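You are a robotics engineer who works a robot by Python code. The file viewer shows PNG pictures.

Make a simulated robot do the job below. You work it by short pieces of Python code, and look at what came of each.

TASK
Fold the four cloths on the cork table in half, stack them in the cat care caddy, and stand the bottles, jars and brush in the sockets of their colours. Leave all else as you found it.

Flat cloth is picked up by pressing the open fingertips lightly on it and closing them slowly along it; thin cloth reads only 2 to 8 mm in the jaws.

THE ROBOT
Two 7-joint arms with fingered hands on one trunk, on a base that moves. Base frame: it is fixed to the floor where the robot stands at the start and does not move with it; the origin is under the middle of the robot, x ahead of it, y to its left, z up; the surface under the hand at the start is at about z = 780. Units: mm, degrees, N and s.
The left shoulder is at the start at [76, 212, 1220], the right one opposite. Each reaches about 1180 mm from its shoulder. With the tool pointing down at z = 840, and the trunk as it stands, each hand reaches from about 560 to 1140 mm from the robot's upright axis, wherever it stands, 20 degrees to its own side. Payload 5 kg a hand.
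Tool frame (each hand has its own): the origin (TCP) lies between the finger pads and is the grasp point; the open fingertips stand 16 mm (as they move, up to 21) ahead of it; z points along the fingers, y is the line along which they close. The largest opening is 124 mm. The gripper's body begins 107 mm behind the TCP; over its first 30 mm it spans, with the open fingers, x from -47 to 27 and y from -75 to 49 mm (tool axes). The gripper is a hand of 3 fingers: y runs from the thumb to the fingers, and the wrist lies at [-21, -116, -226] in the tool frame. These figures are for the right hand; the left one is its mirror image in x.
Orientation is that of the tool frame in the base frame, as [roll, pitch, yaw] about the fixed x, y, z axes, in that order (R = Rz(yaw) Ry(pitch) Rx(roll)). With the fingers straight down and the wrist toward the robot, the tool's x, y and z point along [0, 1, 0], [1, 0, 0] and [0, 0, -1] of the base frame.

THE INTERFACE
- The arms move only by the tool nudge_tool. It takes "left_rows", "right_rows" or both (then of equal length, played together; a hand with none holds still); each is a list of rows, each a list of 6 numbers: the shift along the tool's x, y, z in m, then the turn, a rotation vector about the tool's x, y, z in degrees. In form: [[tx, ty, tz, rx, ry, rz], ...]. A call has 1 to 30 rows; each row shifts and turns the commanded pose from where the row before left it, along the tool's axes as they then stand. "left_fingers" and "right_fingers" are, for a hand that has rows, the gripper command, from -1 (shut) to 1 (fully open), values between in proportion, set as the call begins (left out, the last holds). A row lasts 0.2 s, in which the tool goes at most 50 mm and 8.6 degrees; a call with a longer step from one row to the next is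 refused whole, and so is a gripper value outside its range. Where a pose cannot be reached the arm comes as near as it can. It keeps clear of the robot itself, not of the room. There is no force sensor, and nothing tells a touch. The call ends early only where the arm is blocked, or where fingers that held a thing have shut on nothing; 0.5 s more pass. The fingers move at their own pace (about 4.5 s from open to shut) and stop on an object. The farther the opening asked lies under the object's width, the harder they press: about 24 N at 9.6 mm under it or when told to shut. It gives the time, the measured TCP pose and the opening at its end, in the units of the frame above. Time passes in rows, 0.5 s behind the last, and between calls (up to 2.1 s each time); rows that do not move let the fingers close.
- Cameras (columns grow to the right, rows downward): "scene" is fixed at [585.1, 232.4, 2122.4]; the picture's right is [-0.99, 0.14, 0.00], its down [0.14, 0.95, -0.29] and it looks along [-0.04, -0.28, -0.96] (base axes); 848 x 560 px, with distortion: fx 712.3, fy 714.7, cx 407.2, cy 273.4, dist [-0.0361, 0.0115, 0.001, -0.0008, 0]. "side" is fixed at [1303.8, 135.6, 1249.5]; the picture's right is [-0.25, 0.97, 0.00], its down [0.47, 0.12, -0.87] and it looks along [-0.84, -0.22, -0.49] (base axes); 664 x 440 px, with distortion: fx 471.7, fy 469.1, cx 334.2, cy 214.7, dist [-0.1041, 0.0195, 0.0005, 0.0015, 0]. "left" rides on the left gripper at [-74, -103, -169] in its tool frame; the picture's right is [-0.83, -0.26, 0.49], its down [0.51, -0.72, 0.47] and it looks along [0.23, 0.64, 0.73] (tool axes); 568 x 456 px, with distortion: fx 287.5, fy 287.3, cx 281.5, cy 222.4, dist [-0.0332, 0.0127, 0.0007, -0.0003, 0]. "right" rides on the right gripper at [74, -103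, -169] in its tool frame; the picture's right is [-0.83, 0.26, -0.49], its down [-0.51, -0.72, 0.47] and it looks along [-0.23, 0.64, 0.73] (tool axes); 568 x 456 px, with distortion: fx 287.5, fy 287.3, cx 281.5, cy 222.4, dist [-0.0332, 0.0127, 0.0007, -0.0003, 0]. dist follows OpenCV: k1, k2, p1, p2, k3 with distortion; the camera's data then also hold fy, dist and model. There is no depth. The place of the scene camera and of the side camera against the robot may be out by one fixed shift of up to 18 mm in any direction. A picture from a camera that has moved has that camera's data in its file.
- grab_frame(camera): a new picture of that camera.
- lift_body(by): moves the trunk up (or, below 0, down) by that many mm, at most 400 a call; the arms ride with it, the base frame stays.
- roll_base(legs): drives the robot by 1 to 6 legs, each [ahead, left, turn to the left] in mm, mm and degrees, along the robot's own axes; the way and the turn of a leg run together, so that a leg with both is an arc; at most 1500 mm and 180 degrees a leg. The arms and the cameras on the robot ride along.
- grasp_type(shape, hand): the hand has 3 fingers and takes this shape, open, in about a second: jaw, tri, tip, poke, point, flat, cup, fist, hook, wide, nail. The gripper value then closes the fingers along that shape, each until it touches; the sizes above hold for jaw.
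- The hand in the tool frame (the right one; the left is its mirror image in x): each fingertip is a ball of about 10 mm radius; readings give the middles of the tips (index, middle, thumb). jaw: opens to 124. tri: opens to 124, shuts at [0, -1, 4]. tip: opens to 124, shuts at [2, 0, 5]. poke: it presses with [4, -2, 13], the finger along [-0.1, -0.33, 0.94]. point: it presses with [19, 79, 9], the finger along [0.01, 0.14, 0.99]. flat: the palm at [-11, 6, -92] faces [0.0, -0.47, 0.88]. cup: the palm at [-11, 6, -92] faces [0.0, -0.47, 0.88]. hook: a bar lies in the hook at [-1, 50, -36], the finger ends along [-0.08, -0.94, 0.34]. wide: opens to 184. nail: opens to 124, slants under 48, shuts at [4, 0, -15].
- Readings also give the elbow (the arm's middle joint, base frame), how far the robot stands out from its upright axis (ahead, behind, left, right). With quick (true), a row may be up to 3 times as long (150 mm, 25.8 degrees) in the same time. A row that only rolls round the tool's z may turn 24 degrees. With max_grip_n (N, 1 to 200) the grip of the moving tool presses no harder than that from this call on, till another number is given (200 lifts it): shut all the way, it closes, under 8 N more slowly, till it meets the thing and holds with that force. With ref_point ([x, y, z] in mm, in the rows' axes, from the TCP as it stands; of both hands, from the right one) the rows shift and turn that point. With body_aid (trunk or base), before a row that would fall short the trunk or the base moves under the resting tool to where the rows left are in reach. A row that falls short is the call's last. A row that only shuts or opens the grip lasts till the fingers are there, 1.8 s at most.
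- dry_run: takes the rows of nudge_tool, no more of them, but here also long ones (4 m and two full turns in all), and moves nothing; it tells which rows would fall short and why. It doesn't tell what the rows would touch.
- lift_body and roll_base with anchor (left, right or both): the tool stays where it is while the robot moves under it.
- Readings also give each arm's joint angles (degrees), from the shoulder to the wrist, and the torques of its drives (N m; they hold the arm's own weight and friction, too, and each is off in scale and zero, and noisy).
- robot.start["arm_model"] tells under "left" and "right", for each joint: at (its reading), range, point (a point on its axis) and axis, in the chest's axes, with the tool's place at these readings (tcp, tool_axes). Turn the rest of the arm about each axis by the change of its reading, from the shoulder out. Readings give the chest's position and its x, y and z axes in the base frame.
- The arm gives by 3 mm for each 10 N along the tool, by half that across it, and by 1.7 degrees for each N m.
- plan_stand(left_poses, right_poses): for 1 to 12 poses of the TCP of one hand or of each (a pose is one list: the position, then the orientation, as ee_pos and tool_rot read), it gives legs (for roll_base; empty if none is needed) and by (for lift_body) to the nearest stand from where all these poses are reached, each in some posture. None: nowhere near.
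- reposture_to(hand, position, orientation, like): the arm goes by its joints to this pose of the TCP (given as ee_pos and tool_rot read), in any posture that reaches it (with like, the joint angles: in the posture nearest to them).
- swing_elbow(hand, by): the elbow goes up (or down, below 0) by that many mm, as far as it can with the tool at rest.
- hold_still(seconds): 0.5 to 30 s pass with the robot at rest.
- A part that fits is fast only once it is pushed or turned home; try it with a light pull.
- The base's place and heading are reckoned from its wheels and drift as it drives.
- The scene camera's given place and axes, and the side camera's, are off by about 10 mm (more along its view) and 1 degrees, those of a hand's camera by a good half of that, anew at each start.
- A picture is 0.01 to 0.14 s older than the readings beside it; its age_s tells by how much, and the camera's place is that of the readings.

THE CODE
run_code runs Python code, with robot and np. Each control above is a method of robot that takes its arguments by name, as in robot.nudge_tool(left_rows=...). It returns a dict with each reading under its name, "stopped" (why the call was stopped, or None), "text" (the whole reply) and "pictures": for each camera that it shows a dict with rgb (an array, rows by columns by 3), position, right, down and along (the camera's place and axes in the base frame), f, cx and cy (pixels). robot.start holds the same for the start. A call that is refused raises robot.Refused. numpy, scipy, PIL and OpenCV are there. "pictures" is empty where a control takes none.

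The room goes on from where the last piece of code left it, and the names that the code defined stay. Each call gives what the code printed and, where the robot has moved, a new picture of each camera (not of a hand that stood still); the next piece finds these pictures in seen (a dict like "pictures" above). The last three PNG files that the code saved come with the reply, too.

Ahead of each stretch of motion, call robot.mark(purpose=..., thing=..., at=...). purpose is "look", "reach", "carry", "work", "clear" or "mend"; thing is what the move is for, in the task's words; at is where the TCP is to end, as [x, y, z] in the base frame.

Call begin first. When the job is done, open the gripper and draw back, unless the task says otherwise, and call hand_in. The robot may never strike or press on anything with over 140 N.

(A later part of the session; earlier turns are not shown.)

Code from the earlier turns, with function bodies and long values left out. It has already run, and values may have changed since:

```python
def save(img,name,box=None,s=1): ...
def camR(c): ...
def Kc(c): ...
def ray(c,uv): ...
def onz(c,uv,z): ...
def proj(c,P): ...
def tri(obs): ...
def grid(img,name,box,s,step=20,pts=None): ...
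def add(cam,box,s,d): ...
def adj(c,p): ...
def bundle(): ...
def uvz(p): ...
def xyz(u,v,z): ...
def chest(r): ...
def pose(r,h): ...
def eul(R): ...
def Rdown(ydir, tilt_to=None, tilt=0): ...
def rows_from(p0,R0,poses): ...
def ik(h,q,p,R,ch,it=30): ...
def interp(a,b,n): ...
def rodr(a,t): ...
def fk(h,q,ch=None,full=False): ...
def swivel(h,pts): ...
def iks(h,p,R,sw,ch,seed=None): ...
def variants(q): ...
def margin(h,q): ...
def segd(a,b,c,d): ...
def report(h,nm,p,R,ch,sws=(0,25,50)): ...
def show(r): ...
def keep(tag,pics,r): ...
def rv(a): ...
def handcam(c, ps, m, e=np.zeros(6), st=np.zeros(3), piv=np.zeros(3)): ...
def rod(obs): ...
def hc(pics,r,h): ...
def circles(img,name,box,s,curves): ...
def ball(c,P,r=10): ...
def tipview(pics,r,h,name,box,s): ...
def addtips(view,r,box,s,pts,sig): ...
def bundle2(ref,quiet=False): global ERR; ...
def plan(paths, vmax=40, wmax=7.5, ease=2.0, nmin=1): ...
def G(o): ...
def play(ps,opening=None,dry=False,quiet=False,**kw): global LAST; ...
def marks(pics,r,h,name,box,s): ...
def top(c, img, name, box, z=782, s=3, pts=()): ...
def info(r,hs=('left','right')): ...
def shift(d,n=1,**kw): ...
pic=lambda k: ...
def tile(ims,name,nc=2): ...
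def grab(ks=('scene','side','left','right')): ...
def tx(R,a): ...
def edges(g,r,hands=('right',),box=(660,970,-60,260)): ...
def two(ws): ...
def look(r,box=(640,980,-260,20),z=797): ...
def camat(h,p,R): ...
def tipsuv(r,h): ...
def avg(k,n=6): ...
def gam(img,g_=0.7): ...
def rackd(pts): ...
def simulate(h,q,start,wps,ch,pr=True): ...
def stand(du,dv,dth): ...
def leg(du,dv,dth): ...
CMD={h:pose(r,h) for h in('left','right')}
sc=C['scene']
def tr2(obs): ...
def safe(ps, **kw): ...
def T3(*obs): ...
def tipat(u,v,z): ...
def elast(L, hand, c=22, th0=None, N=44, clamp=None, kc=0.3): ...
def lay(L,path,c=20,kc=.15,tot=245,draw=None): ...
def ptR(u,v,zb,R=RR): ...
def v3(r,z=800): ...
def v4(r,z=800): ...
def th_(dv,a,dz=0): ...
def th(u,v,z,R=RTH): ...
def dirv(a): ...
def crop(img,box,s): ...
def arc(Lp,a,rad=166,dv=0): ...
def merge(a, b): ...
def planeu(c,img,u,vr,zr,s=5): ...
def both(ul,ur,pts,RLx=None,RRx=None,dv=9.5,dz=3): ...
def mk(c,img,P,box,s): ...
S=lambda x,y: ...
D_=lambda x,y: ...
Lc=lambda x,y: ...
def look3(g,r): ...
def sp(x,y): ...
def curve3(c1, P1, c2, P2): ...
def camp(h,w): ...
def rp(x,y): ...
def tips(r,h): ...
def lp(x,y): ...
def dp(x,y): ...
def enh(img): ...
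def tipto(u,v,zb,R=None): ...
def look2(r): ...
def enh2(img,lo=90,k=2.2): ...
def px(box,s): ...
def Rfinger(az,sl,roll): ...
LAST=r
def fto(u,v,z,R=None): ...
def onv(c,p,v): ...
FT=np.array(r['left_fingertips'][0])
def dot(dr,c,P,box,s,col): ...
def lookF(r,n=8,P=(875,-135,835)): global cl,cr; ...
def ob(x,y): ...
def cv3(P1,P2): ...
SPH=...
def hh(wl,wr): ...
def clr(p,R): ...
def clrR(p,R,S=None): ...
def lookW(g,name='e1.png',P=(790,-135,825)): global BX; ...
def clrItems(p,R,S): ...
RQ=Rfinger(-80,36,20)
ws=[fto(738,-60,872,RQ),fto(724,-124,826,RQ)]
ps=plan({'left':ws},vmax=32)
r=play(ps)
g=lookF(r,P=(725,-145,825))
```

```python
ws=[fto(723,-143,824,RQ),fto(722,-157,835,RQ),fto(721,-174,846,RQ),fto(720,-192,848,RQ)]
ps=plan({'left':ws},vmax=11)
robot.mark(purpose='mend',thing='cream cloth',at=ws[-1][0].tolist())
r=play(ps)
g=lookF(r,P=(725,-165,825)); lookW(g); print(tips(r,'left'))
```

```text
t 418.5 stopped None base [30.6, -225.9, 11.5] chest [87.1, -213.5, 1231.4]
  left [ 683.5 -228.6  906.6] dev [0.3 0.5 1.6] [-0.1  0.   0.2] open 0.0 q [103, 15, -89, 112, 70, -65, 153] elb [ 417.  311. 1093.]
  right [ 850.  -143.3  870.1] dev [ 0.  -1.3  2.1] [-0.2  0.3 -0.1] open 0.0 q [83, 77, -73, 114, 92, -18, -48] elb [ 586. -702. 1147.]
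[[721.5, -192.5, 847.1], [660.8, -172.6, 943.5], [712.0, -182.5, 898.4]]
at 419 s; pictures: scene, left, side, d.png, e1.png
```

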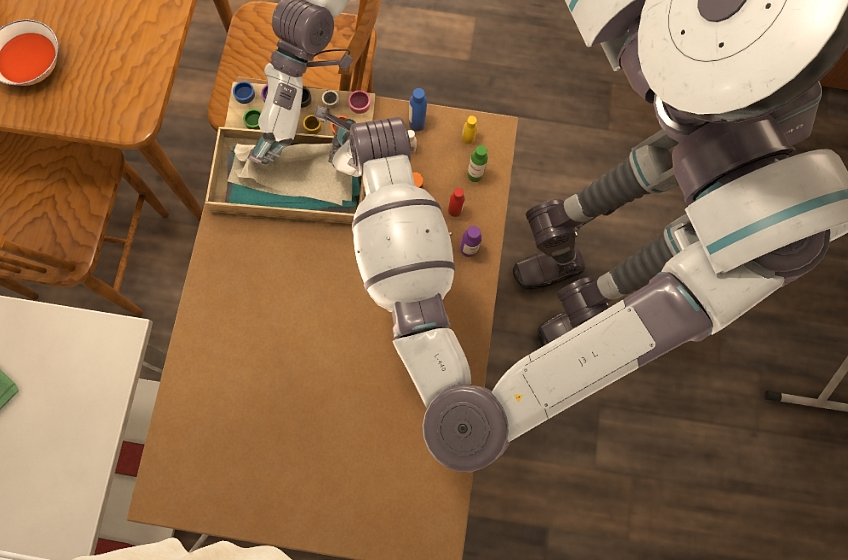

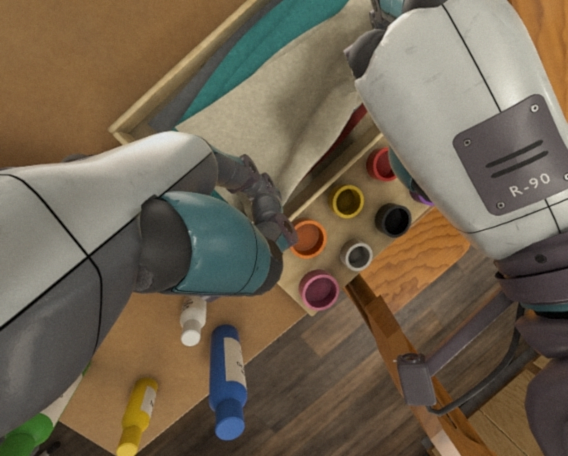

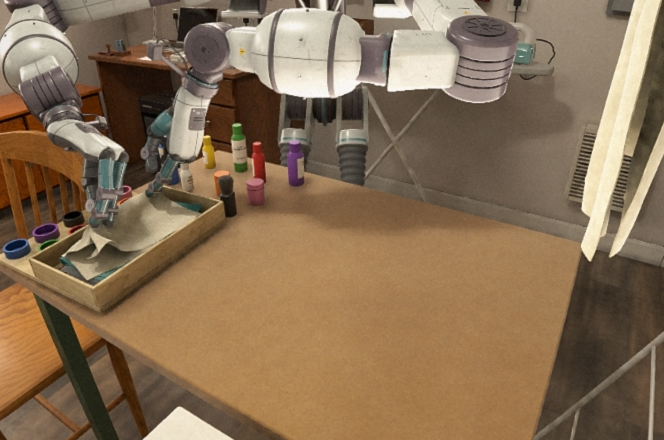

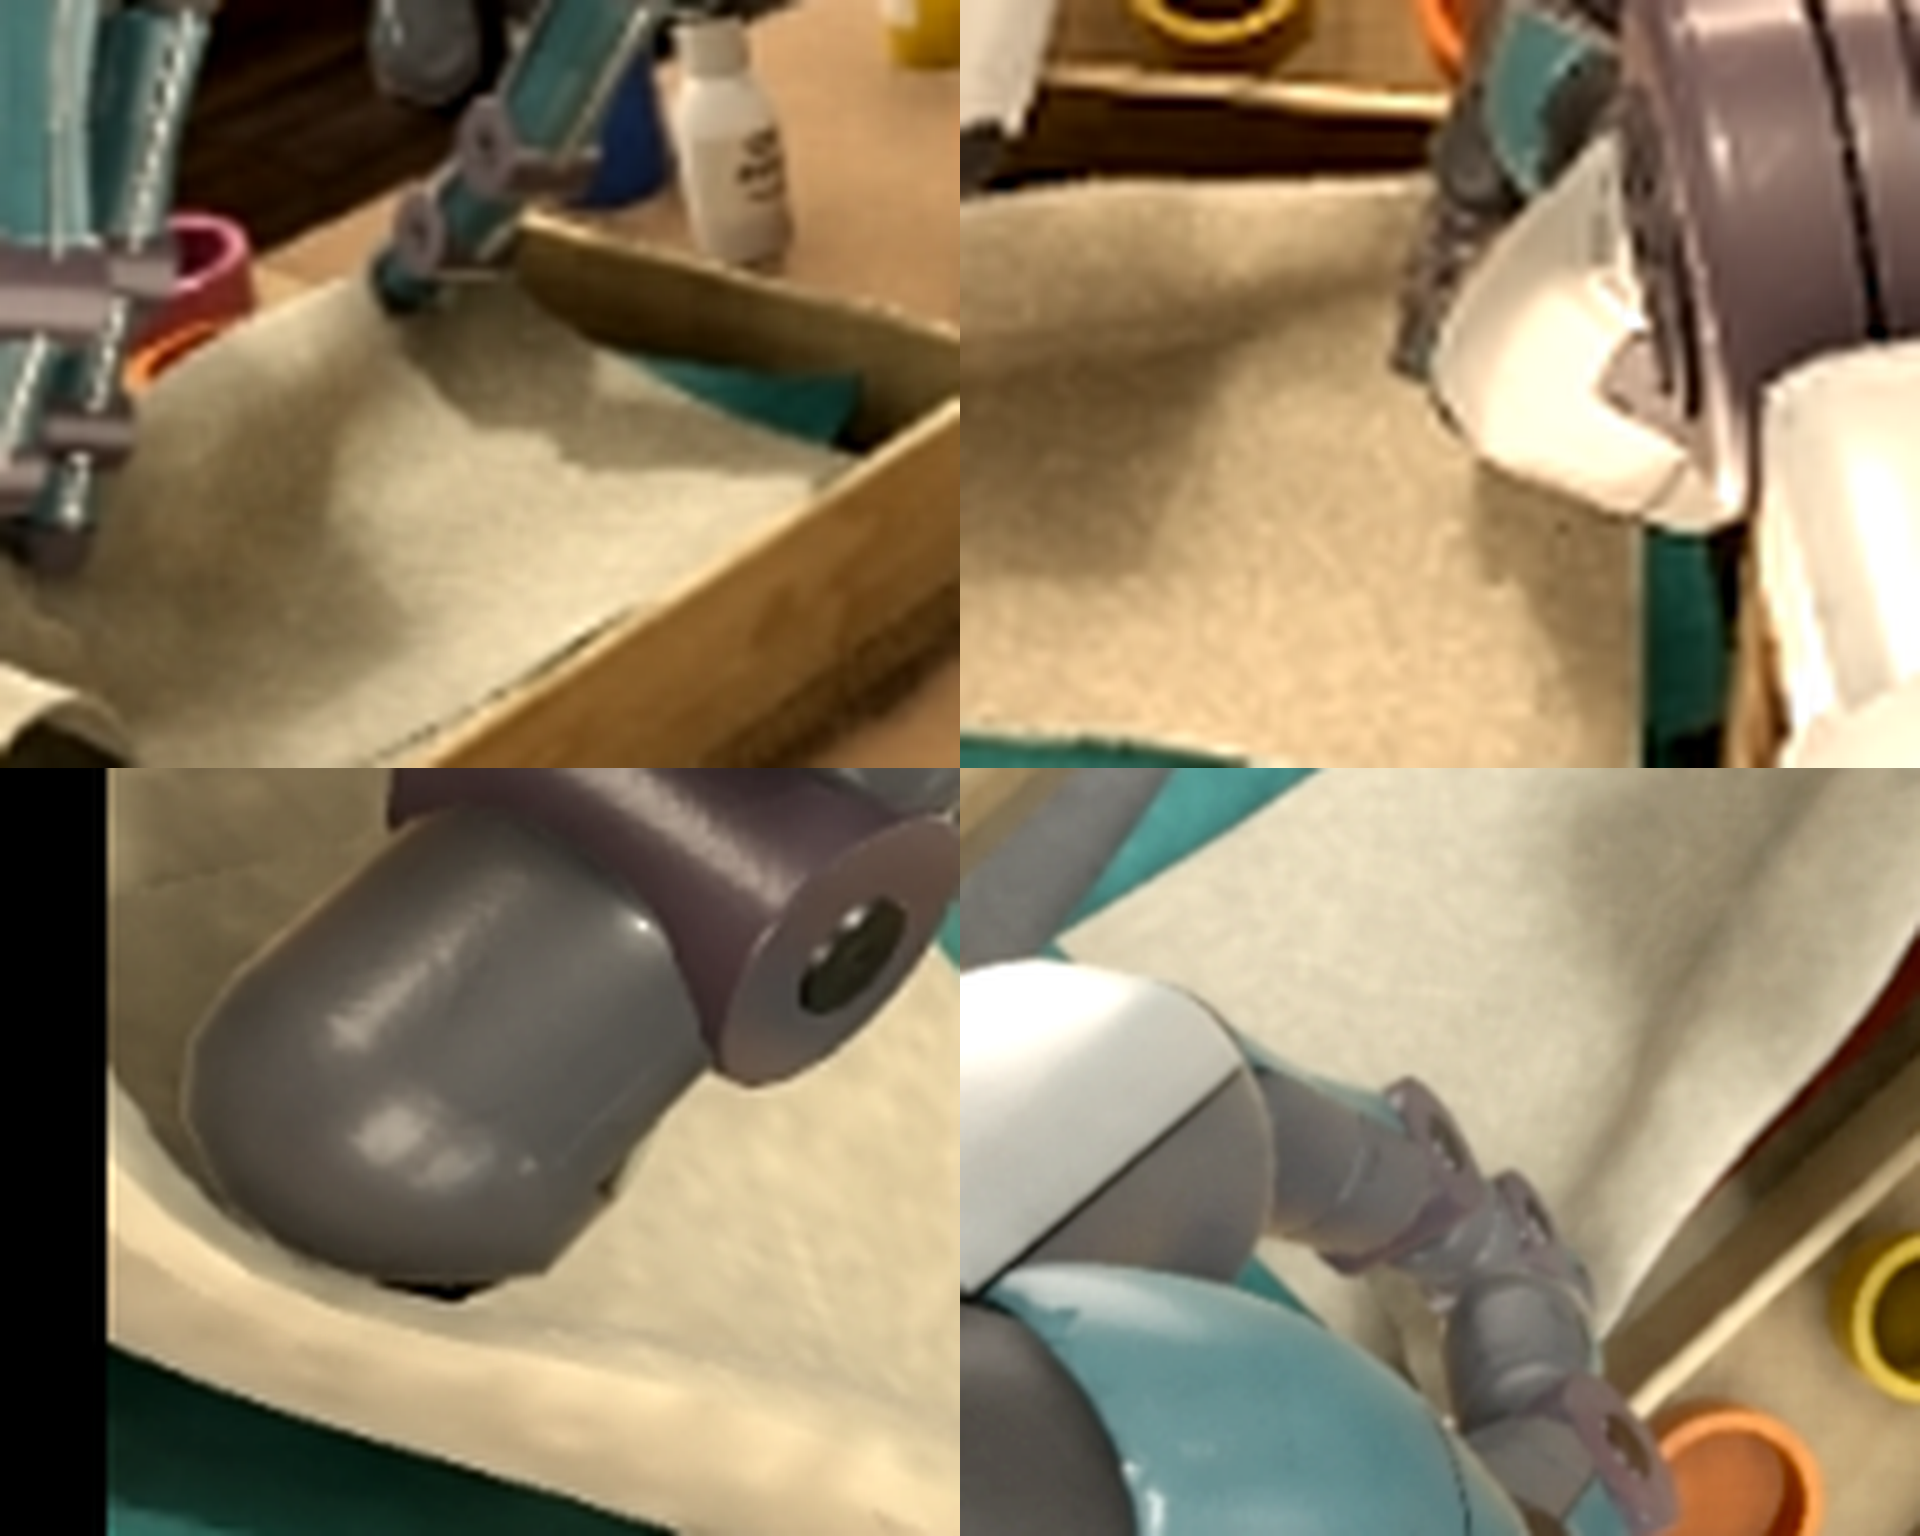

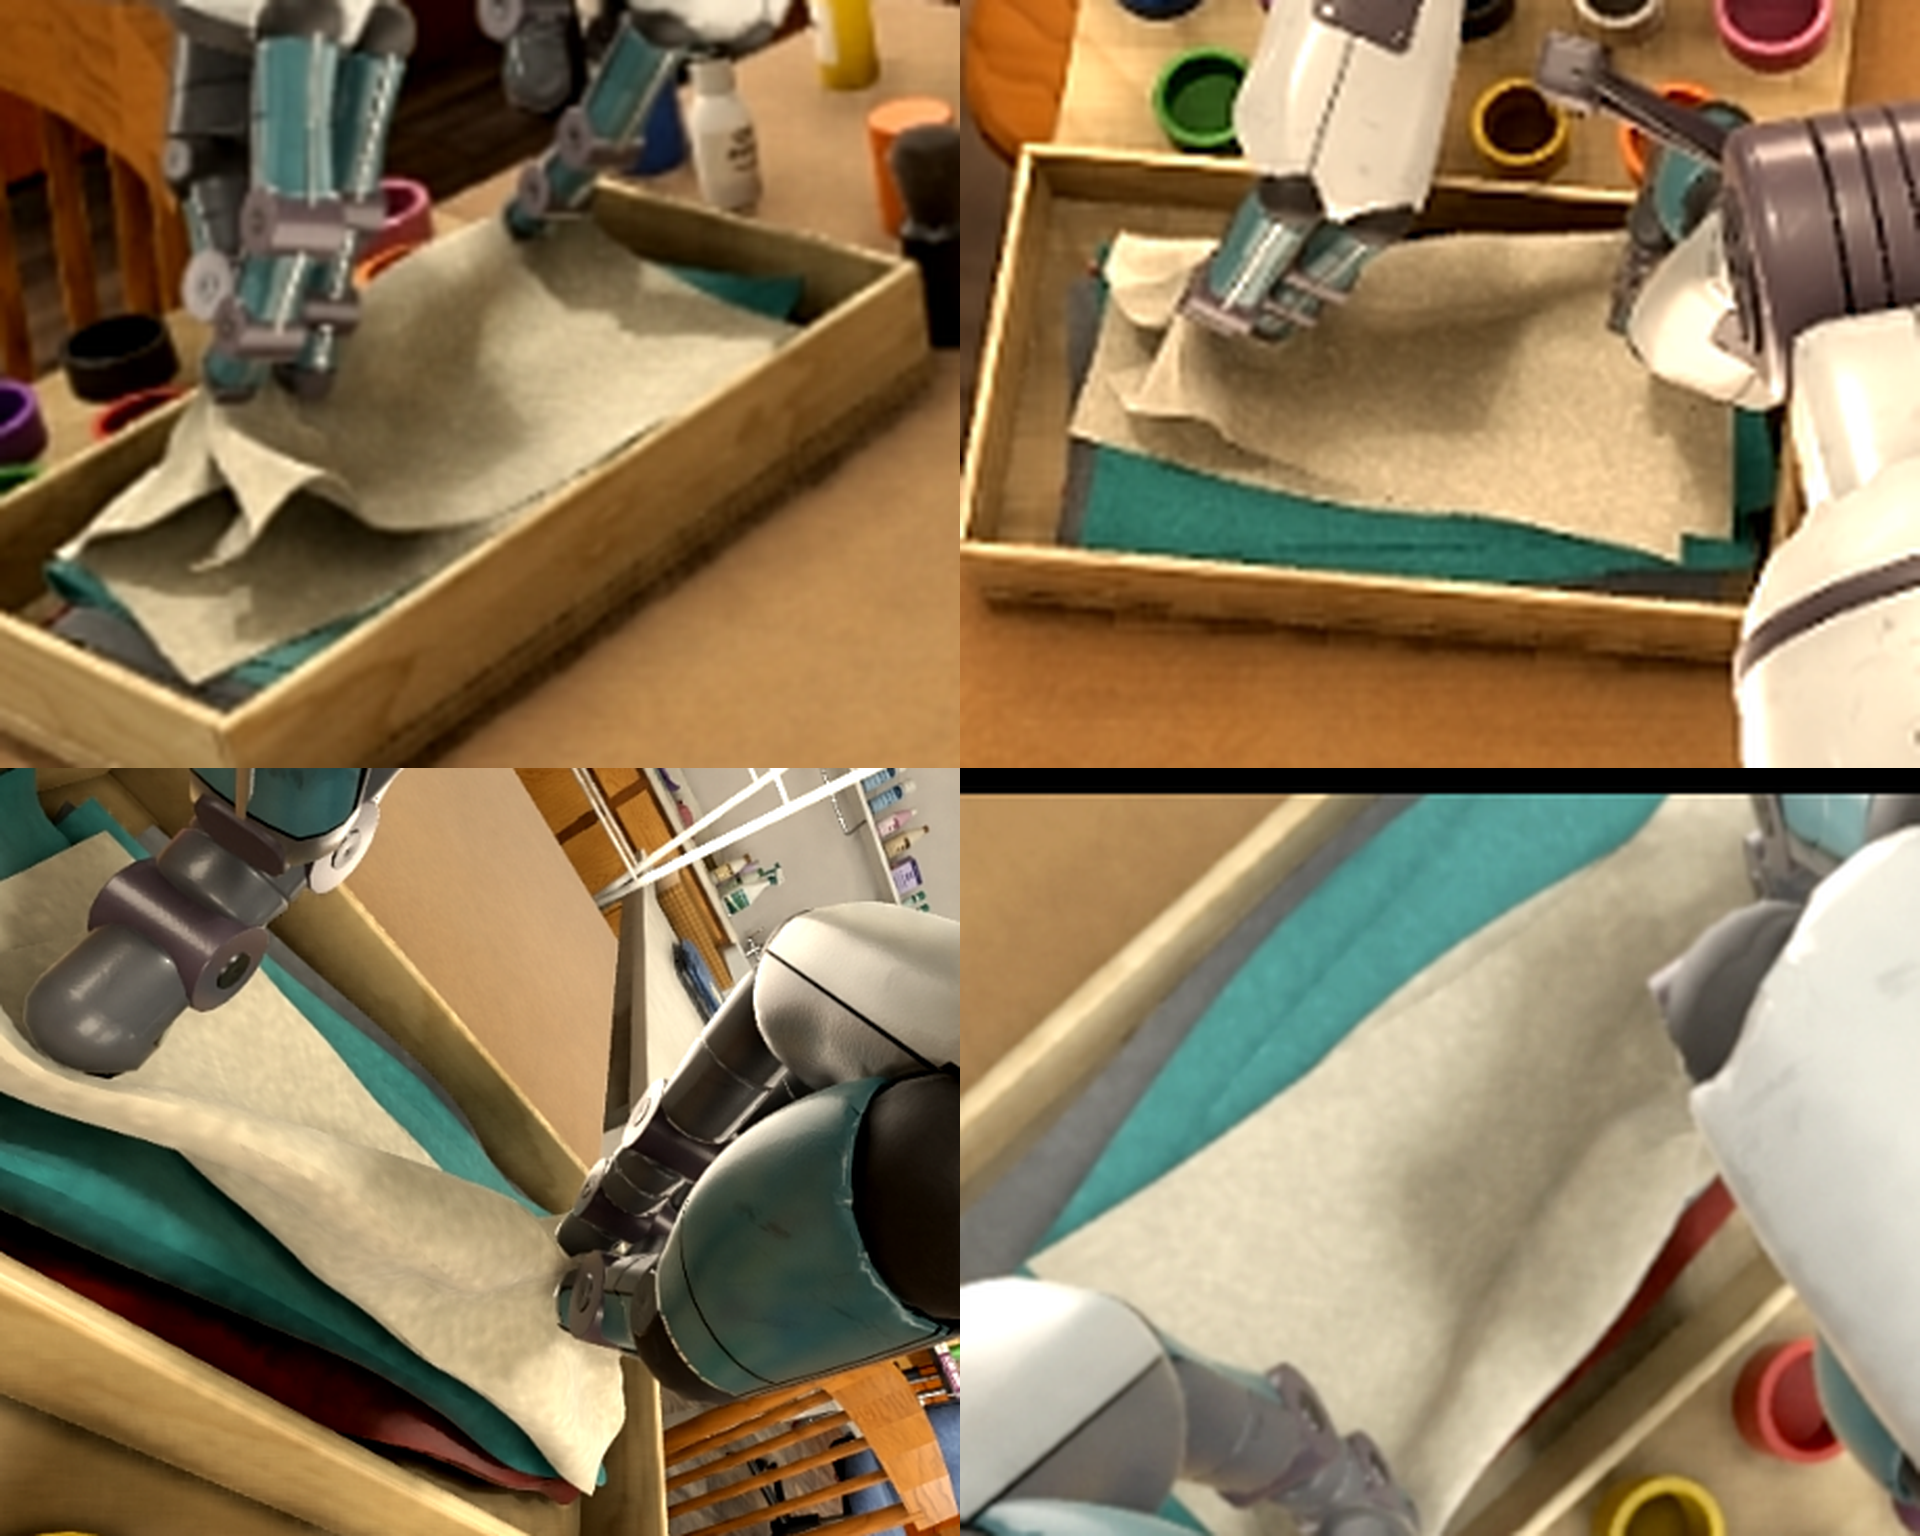

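```python
R=CMD['right'][1]
ws=[(xyz(855,-139,847),R),(xyz(853,-148,836),R),(xyz(850,-158,832),R)]
ps=plan({'right':ws},vmax=9)
print(min(clrR(*w) for w in ps['right']),min(hh(CMD['left'],w) for w in ps['right']))
robot.mark(purpose='mend',thing='cream cloth',at=ws[-1][0].tolist())
r=play(ps)
g=lookF(r,P=(880,-140,820)); lookW(g); print(tips(r,'right'))
```

```text
5.415907266936355 50.96785526625044
t 420.6 stopped None base [30.6, -225.9, 11.5] chest [87.0, -213.3, 1231.4]
  left [ 683.4 -228.   906.6] dev [0.3 1.  1.6] [-0.1  0.   0.2] open 0.0 q [103, 15, -89, 112, 70, -65, 153] elb [ 416.  311. 1093.]
  right [ 850.8 -159.2  834. ] dev [ 0.8 -1.2  2. ] [-0.2  0.4  0. ] open 0.0 q [78, 77, -72, 112, 98, -15, -57] elb [ 581. -706. 1139.]
[[847.3, -153.0, 828.3], [867.0, -156.5, 836.8], [854.4, -170.5, 826.2]]
at 421 s; pictures: scene, right, side, d.png, e1.png
```

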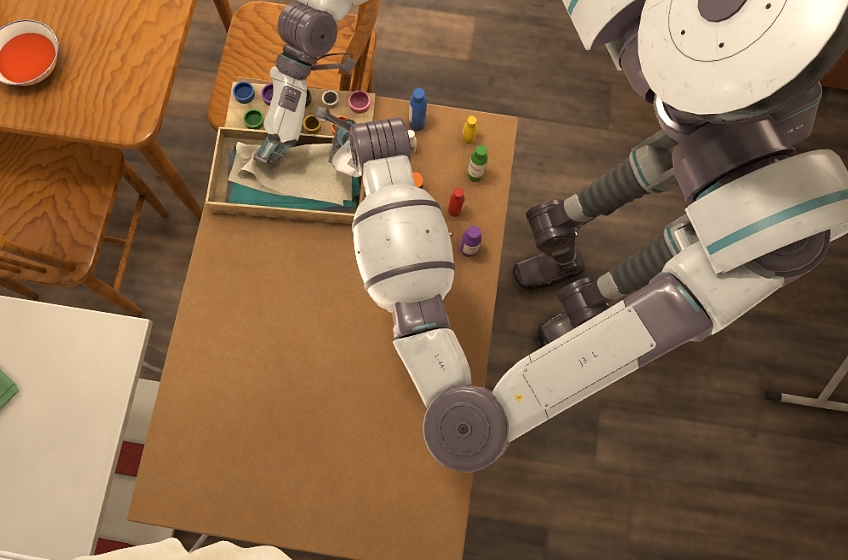

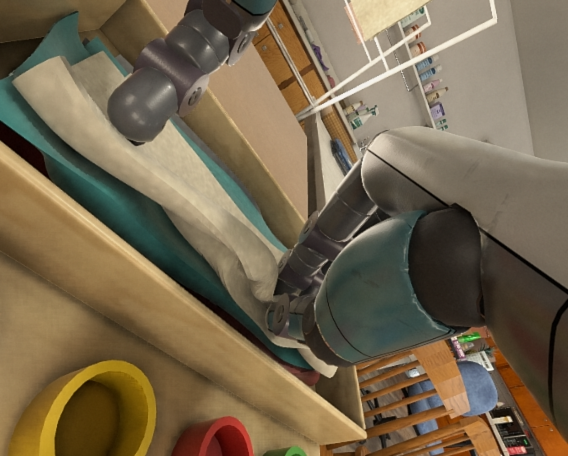

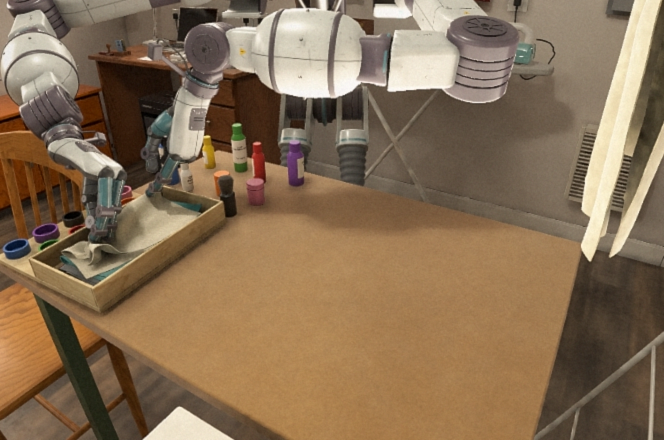

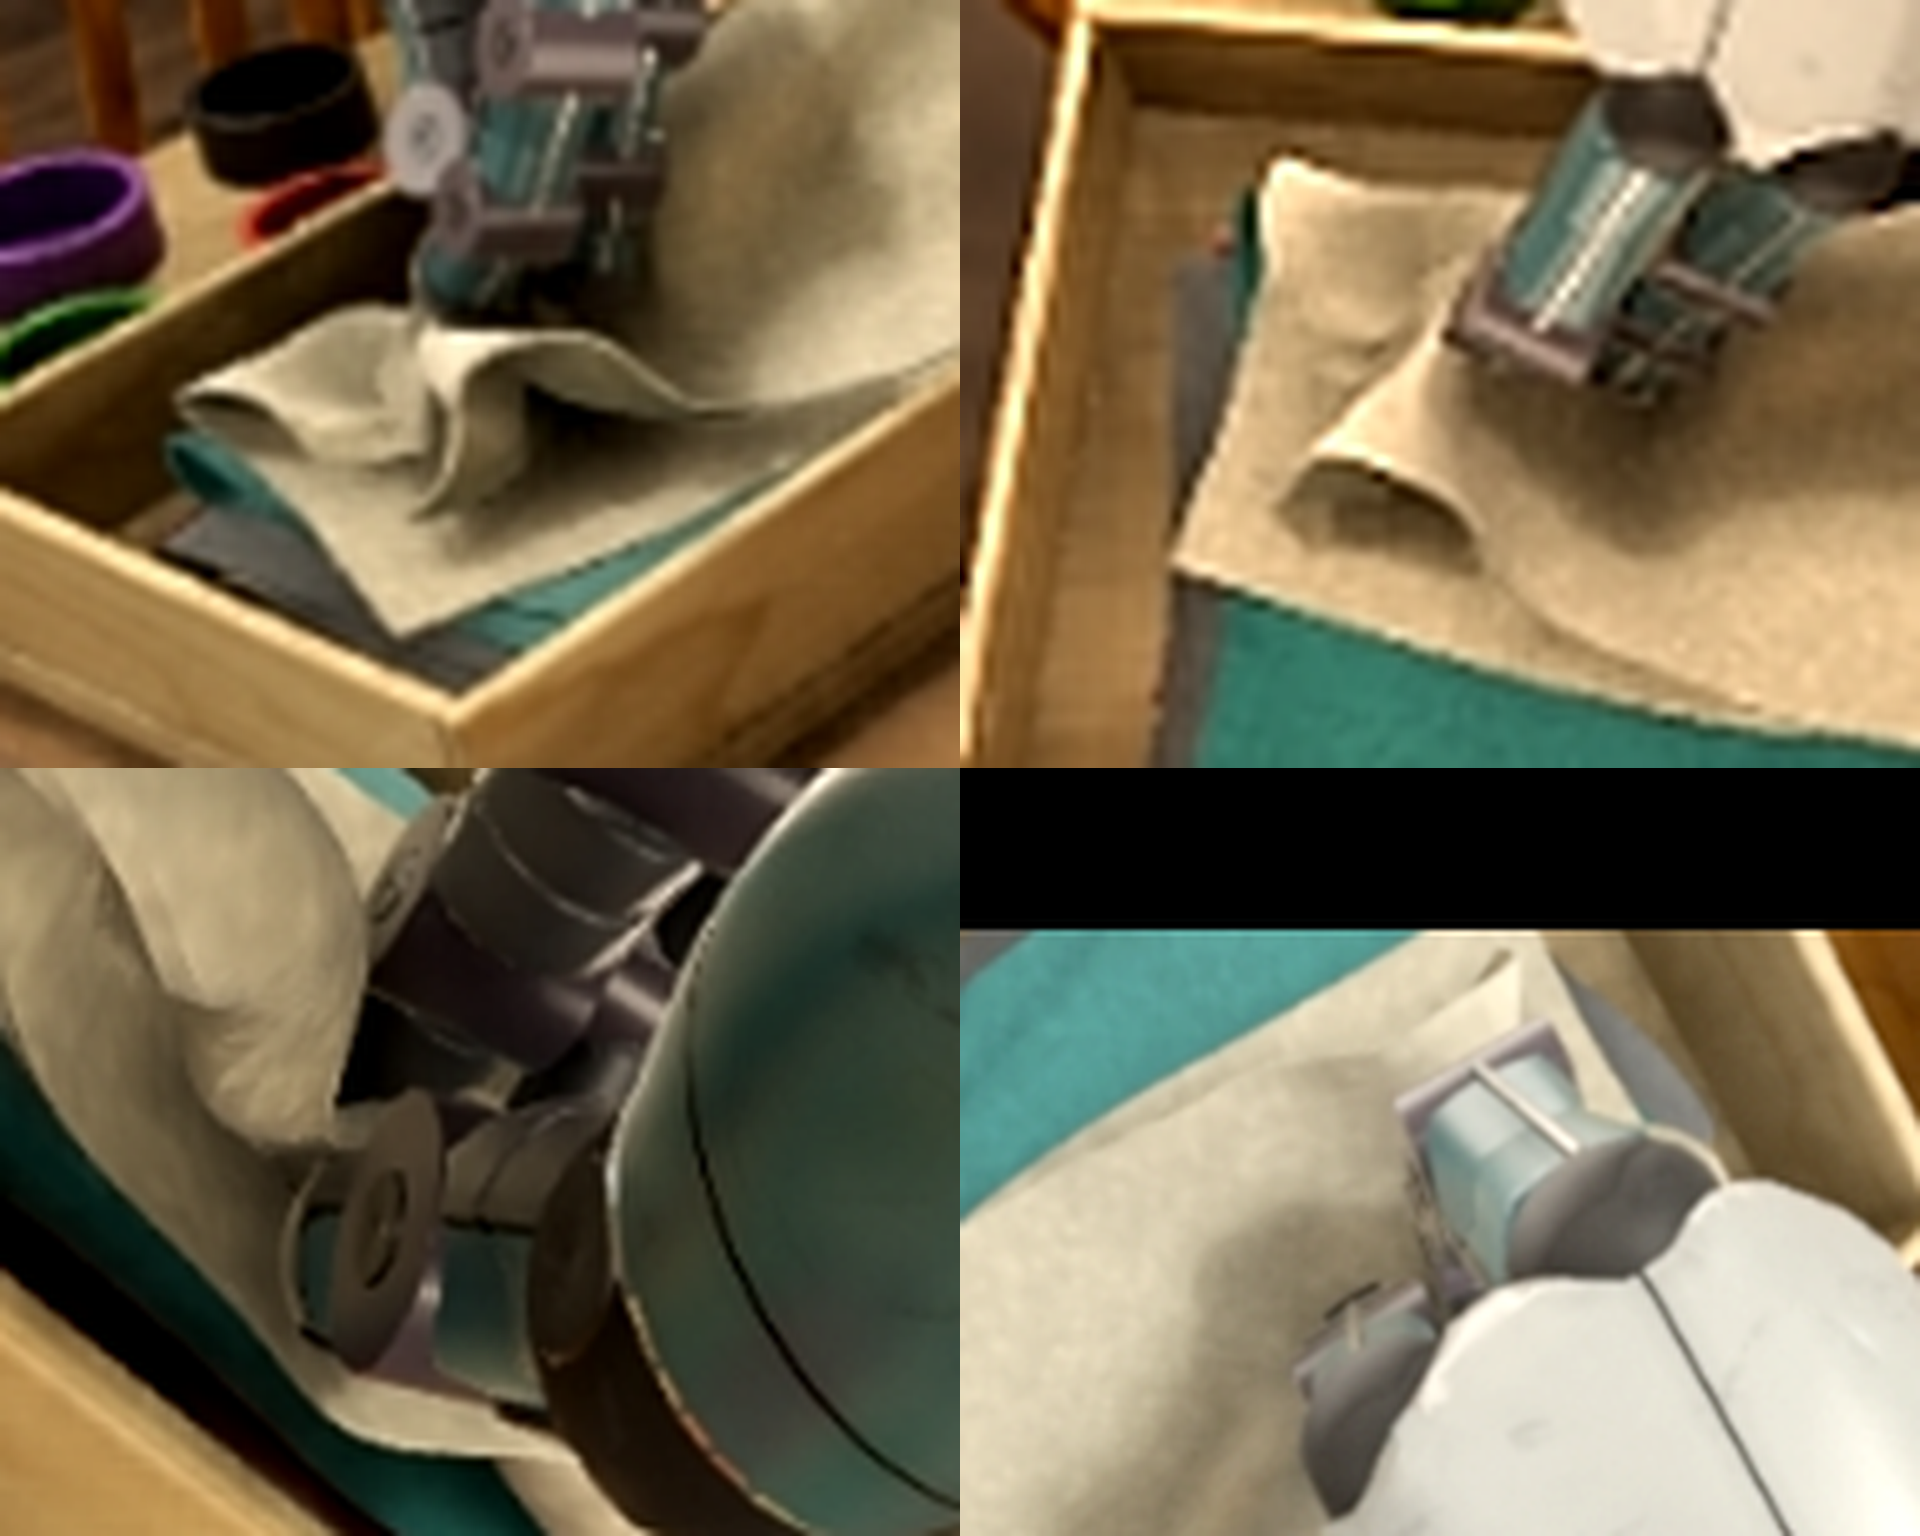

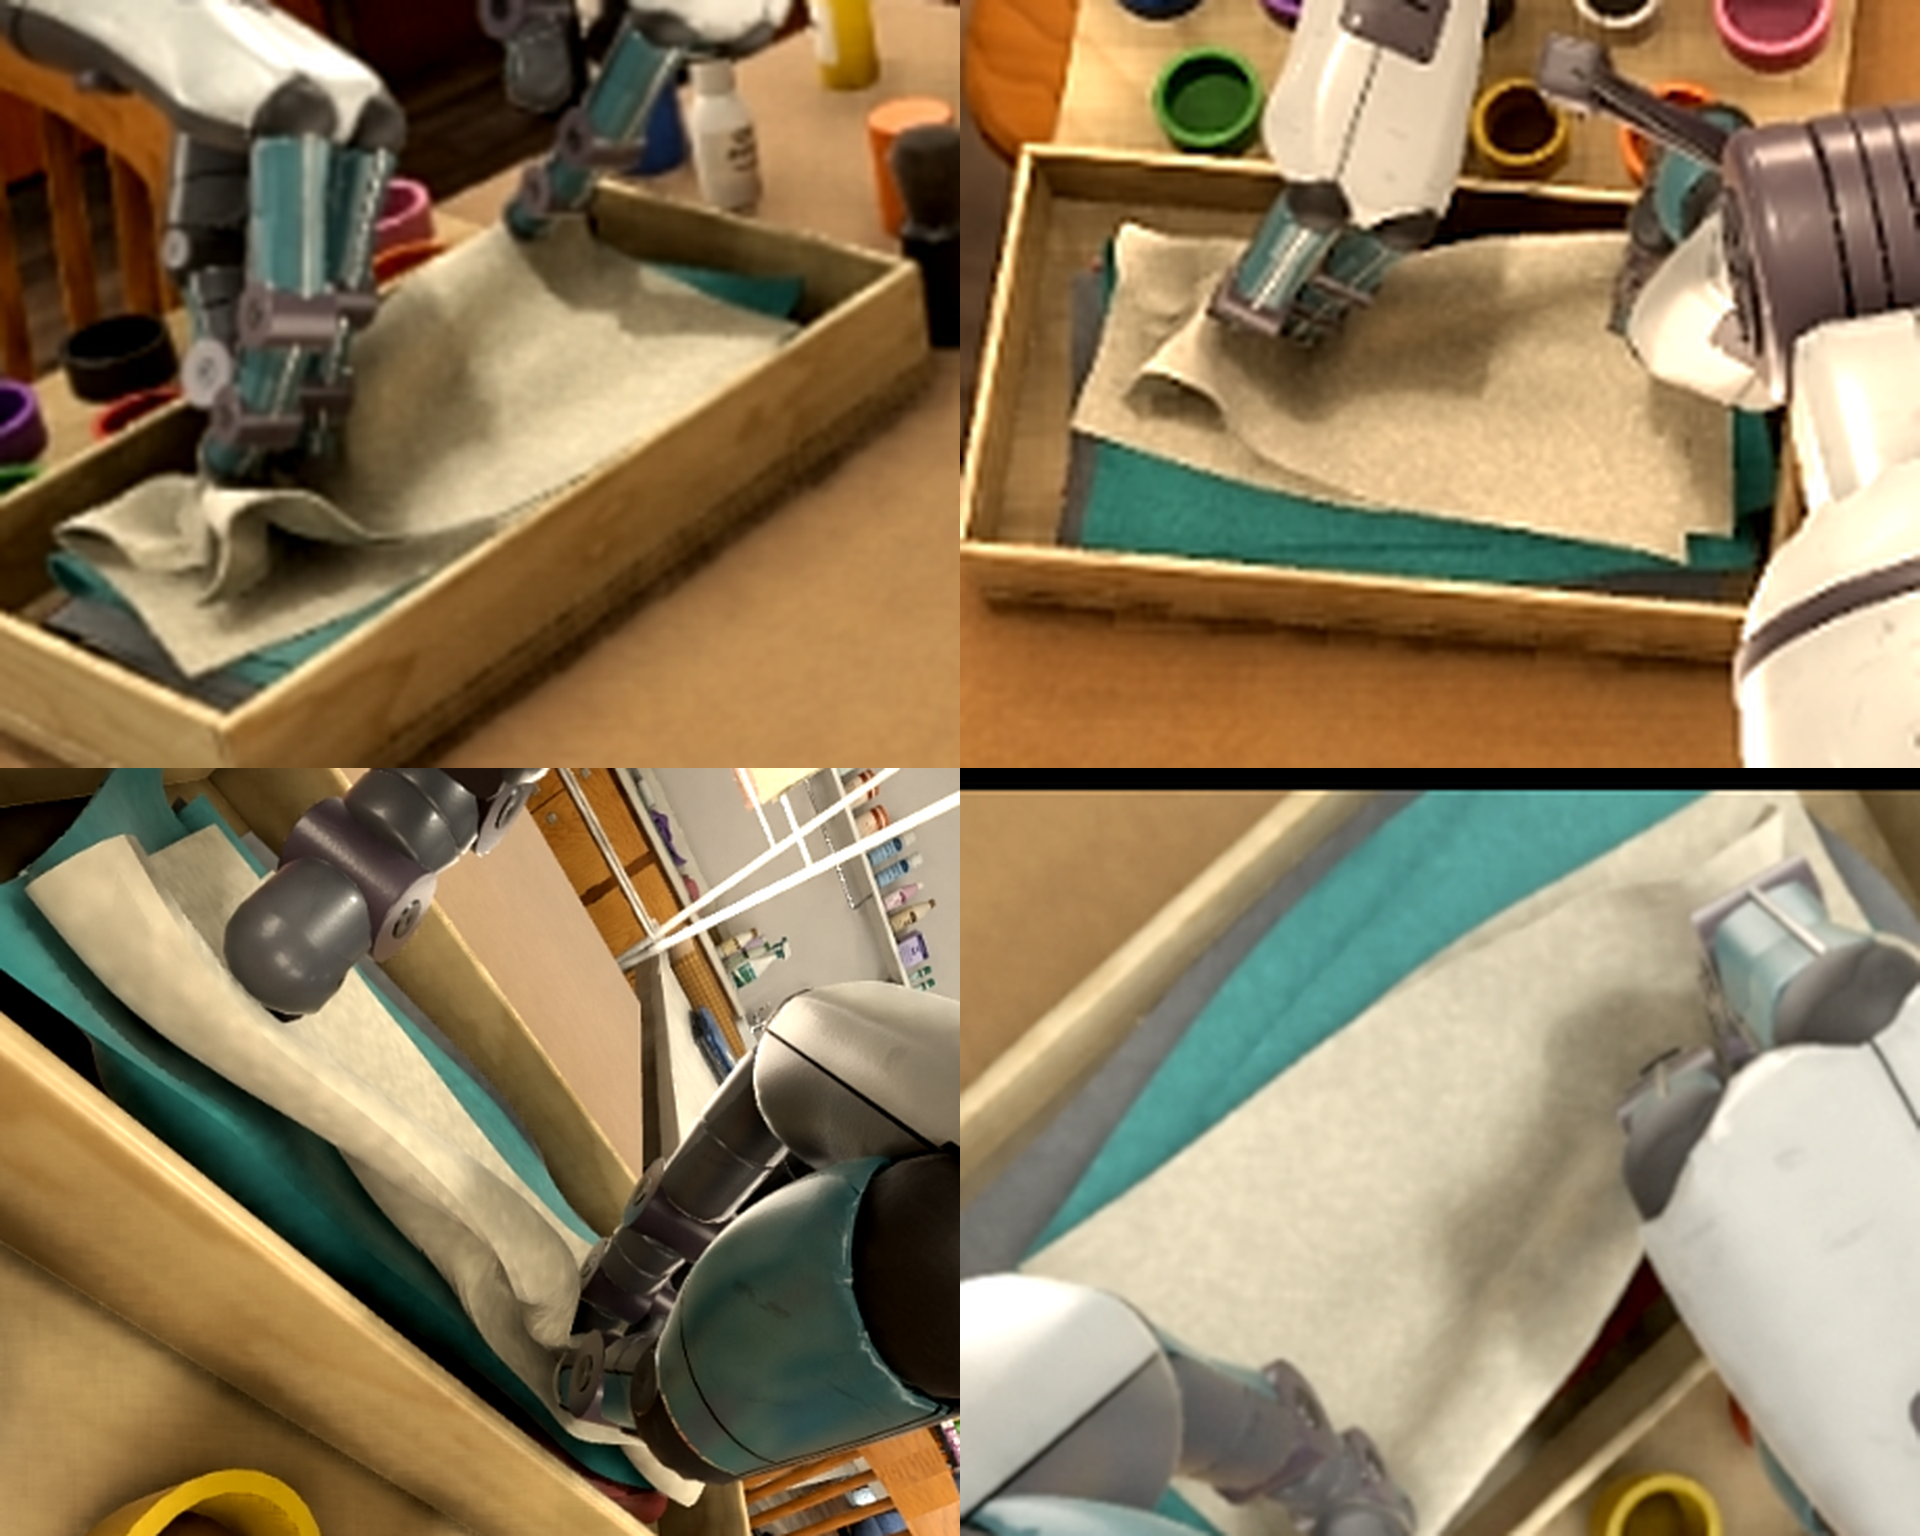

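```python
R=CMD['right'][1]
a=plan({'right':[(xyz(850,-156,837),R)]},nmin=5)
robot.mark(purpose='clear',thing='cream cloth',at=xyz(842,-166,880).tolist())
r=play(a,opening=20,quiet=True); print(r['right_opening'])
r=play(plan({'right':[(xyz(842,-166,880),R)]},vmax=15))
g=lookF(r,P=(880,-140,820)); lookW(g); print(tips(r,'right'))
```

```text
20.9
t 423.9 stopped None base [30.6, -225.9, 11.5] chest [87.1, -213.4, 1231.4]
  left [ 683.4 -228.   906.5] dev [0.3 1.  1.5] [-0.1  0.   0.2] open 0.0 q [103, 15, -89, 112, 70, -65, 153] elb [ 416.  311. 1093.]
  right [ 842.9 -167.1  881.5] dev [ 0.9 -1.1  1.5] [-0.2  0.4 -0.1] open 20.9 q [80, 80, -70, 116, 97, -18, -52] elb [ 568. -720. 1160.]
[[834.5, -147.4, 879.2], [857.0, -148.3, 889.3], [846.1, -186.3, 871.5]]
at 424 s; pictures: scene, right, side, d.png, e1.png
```

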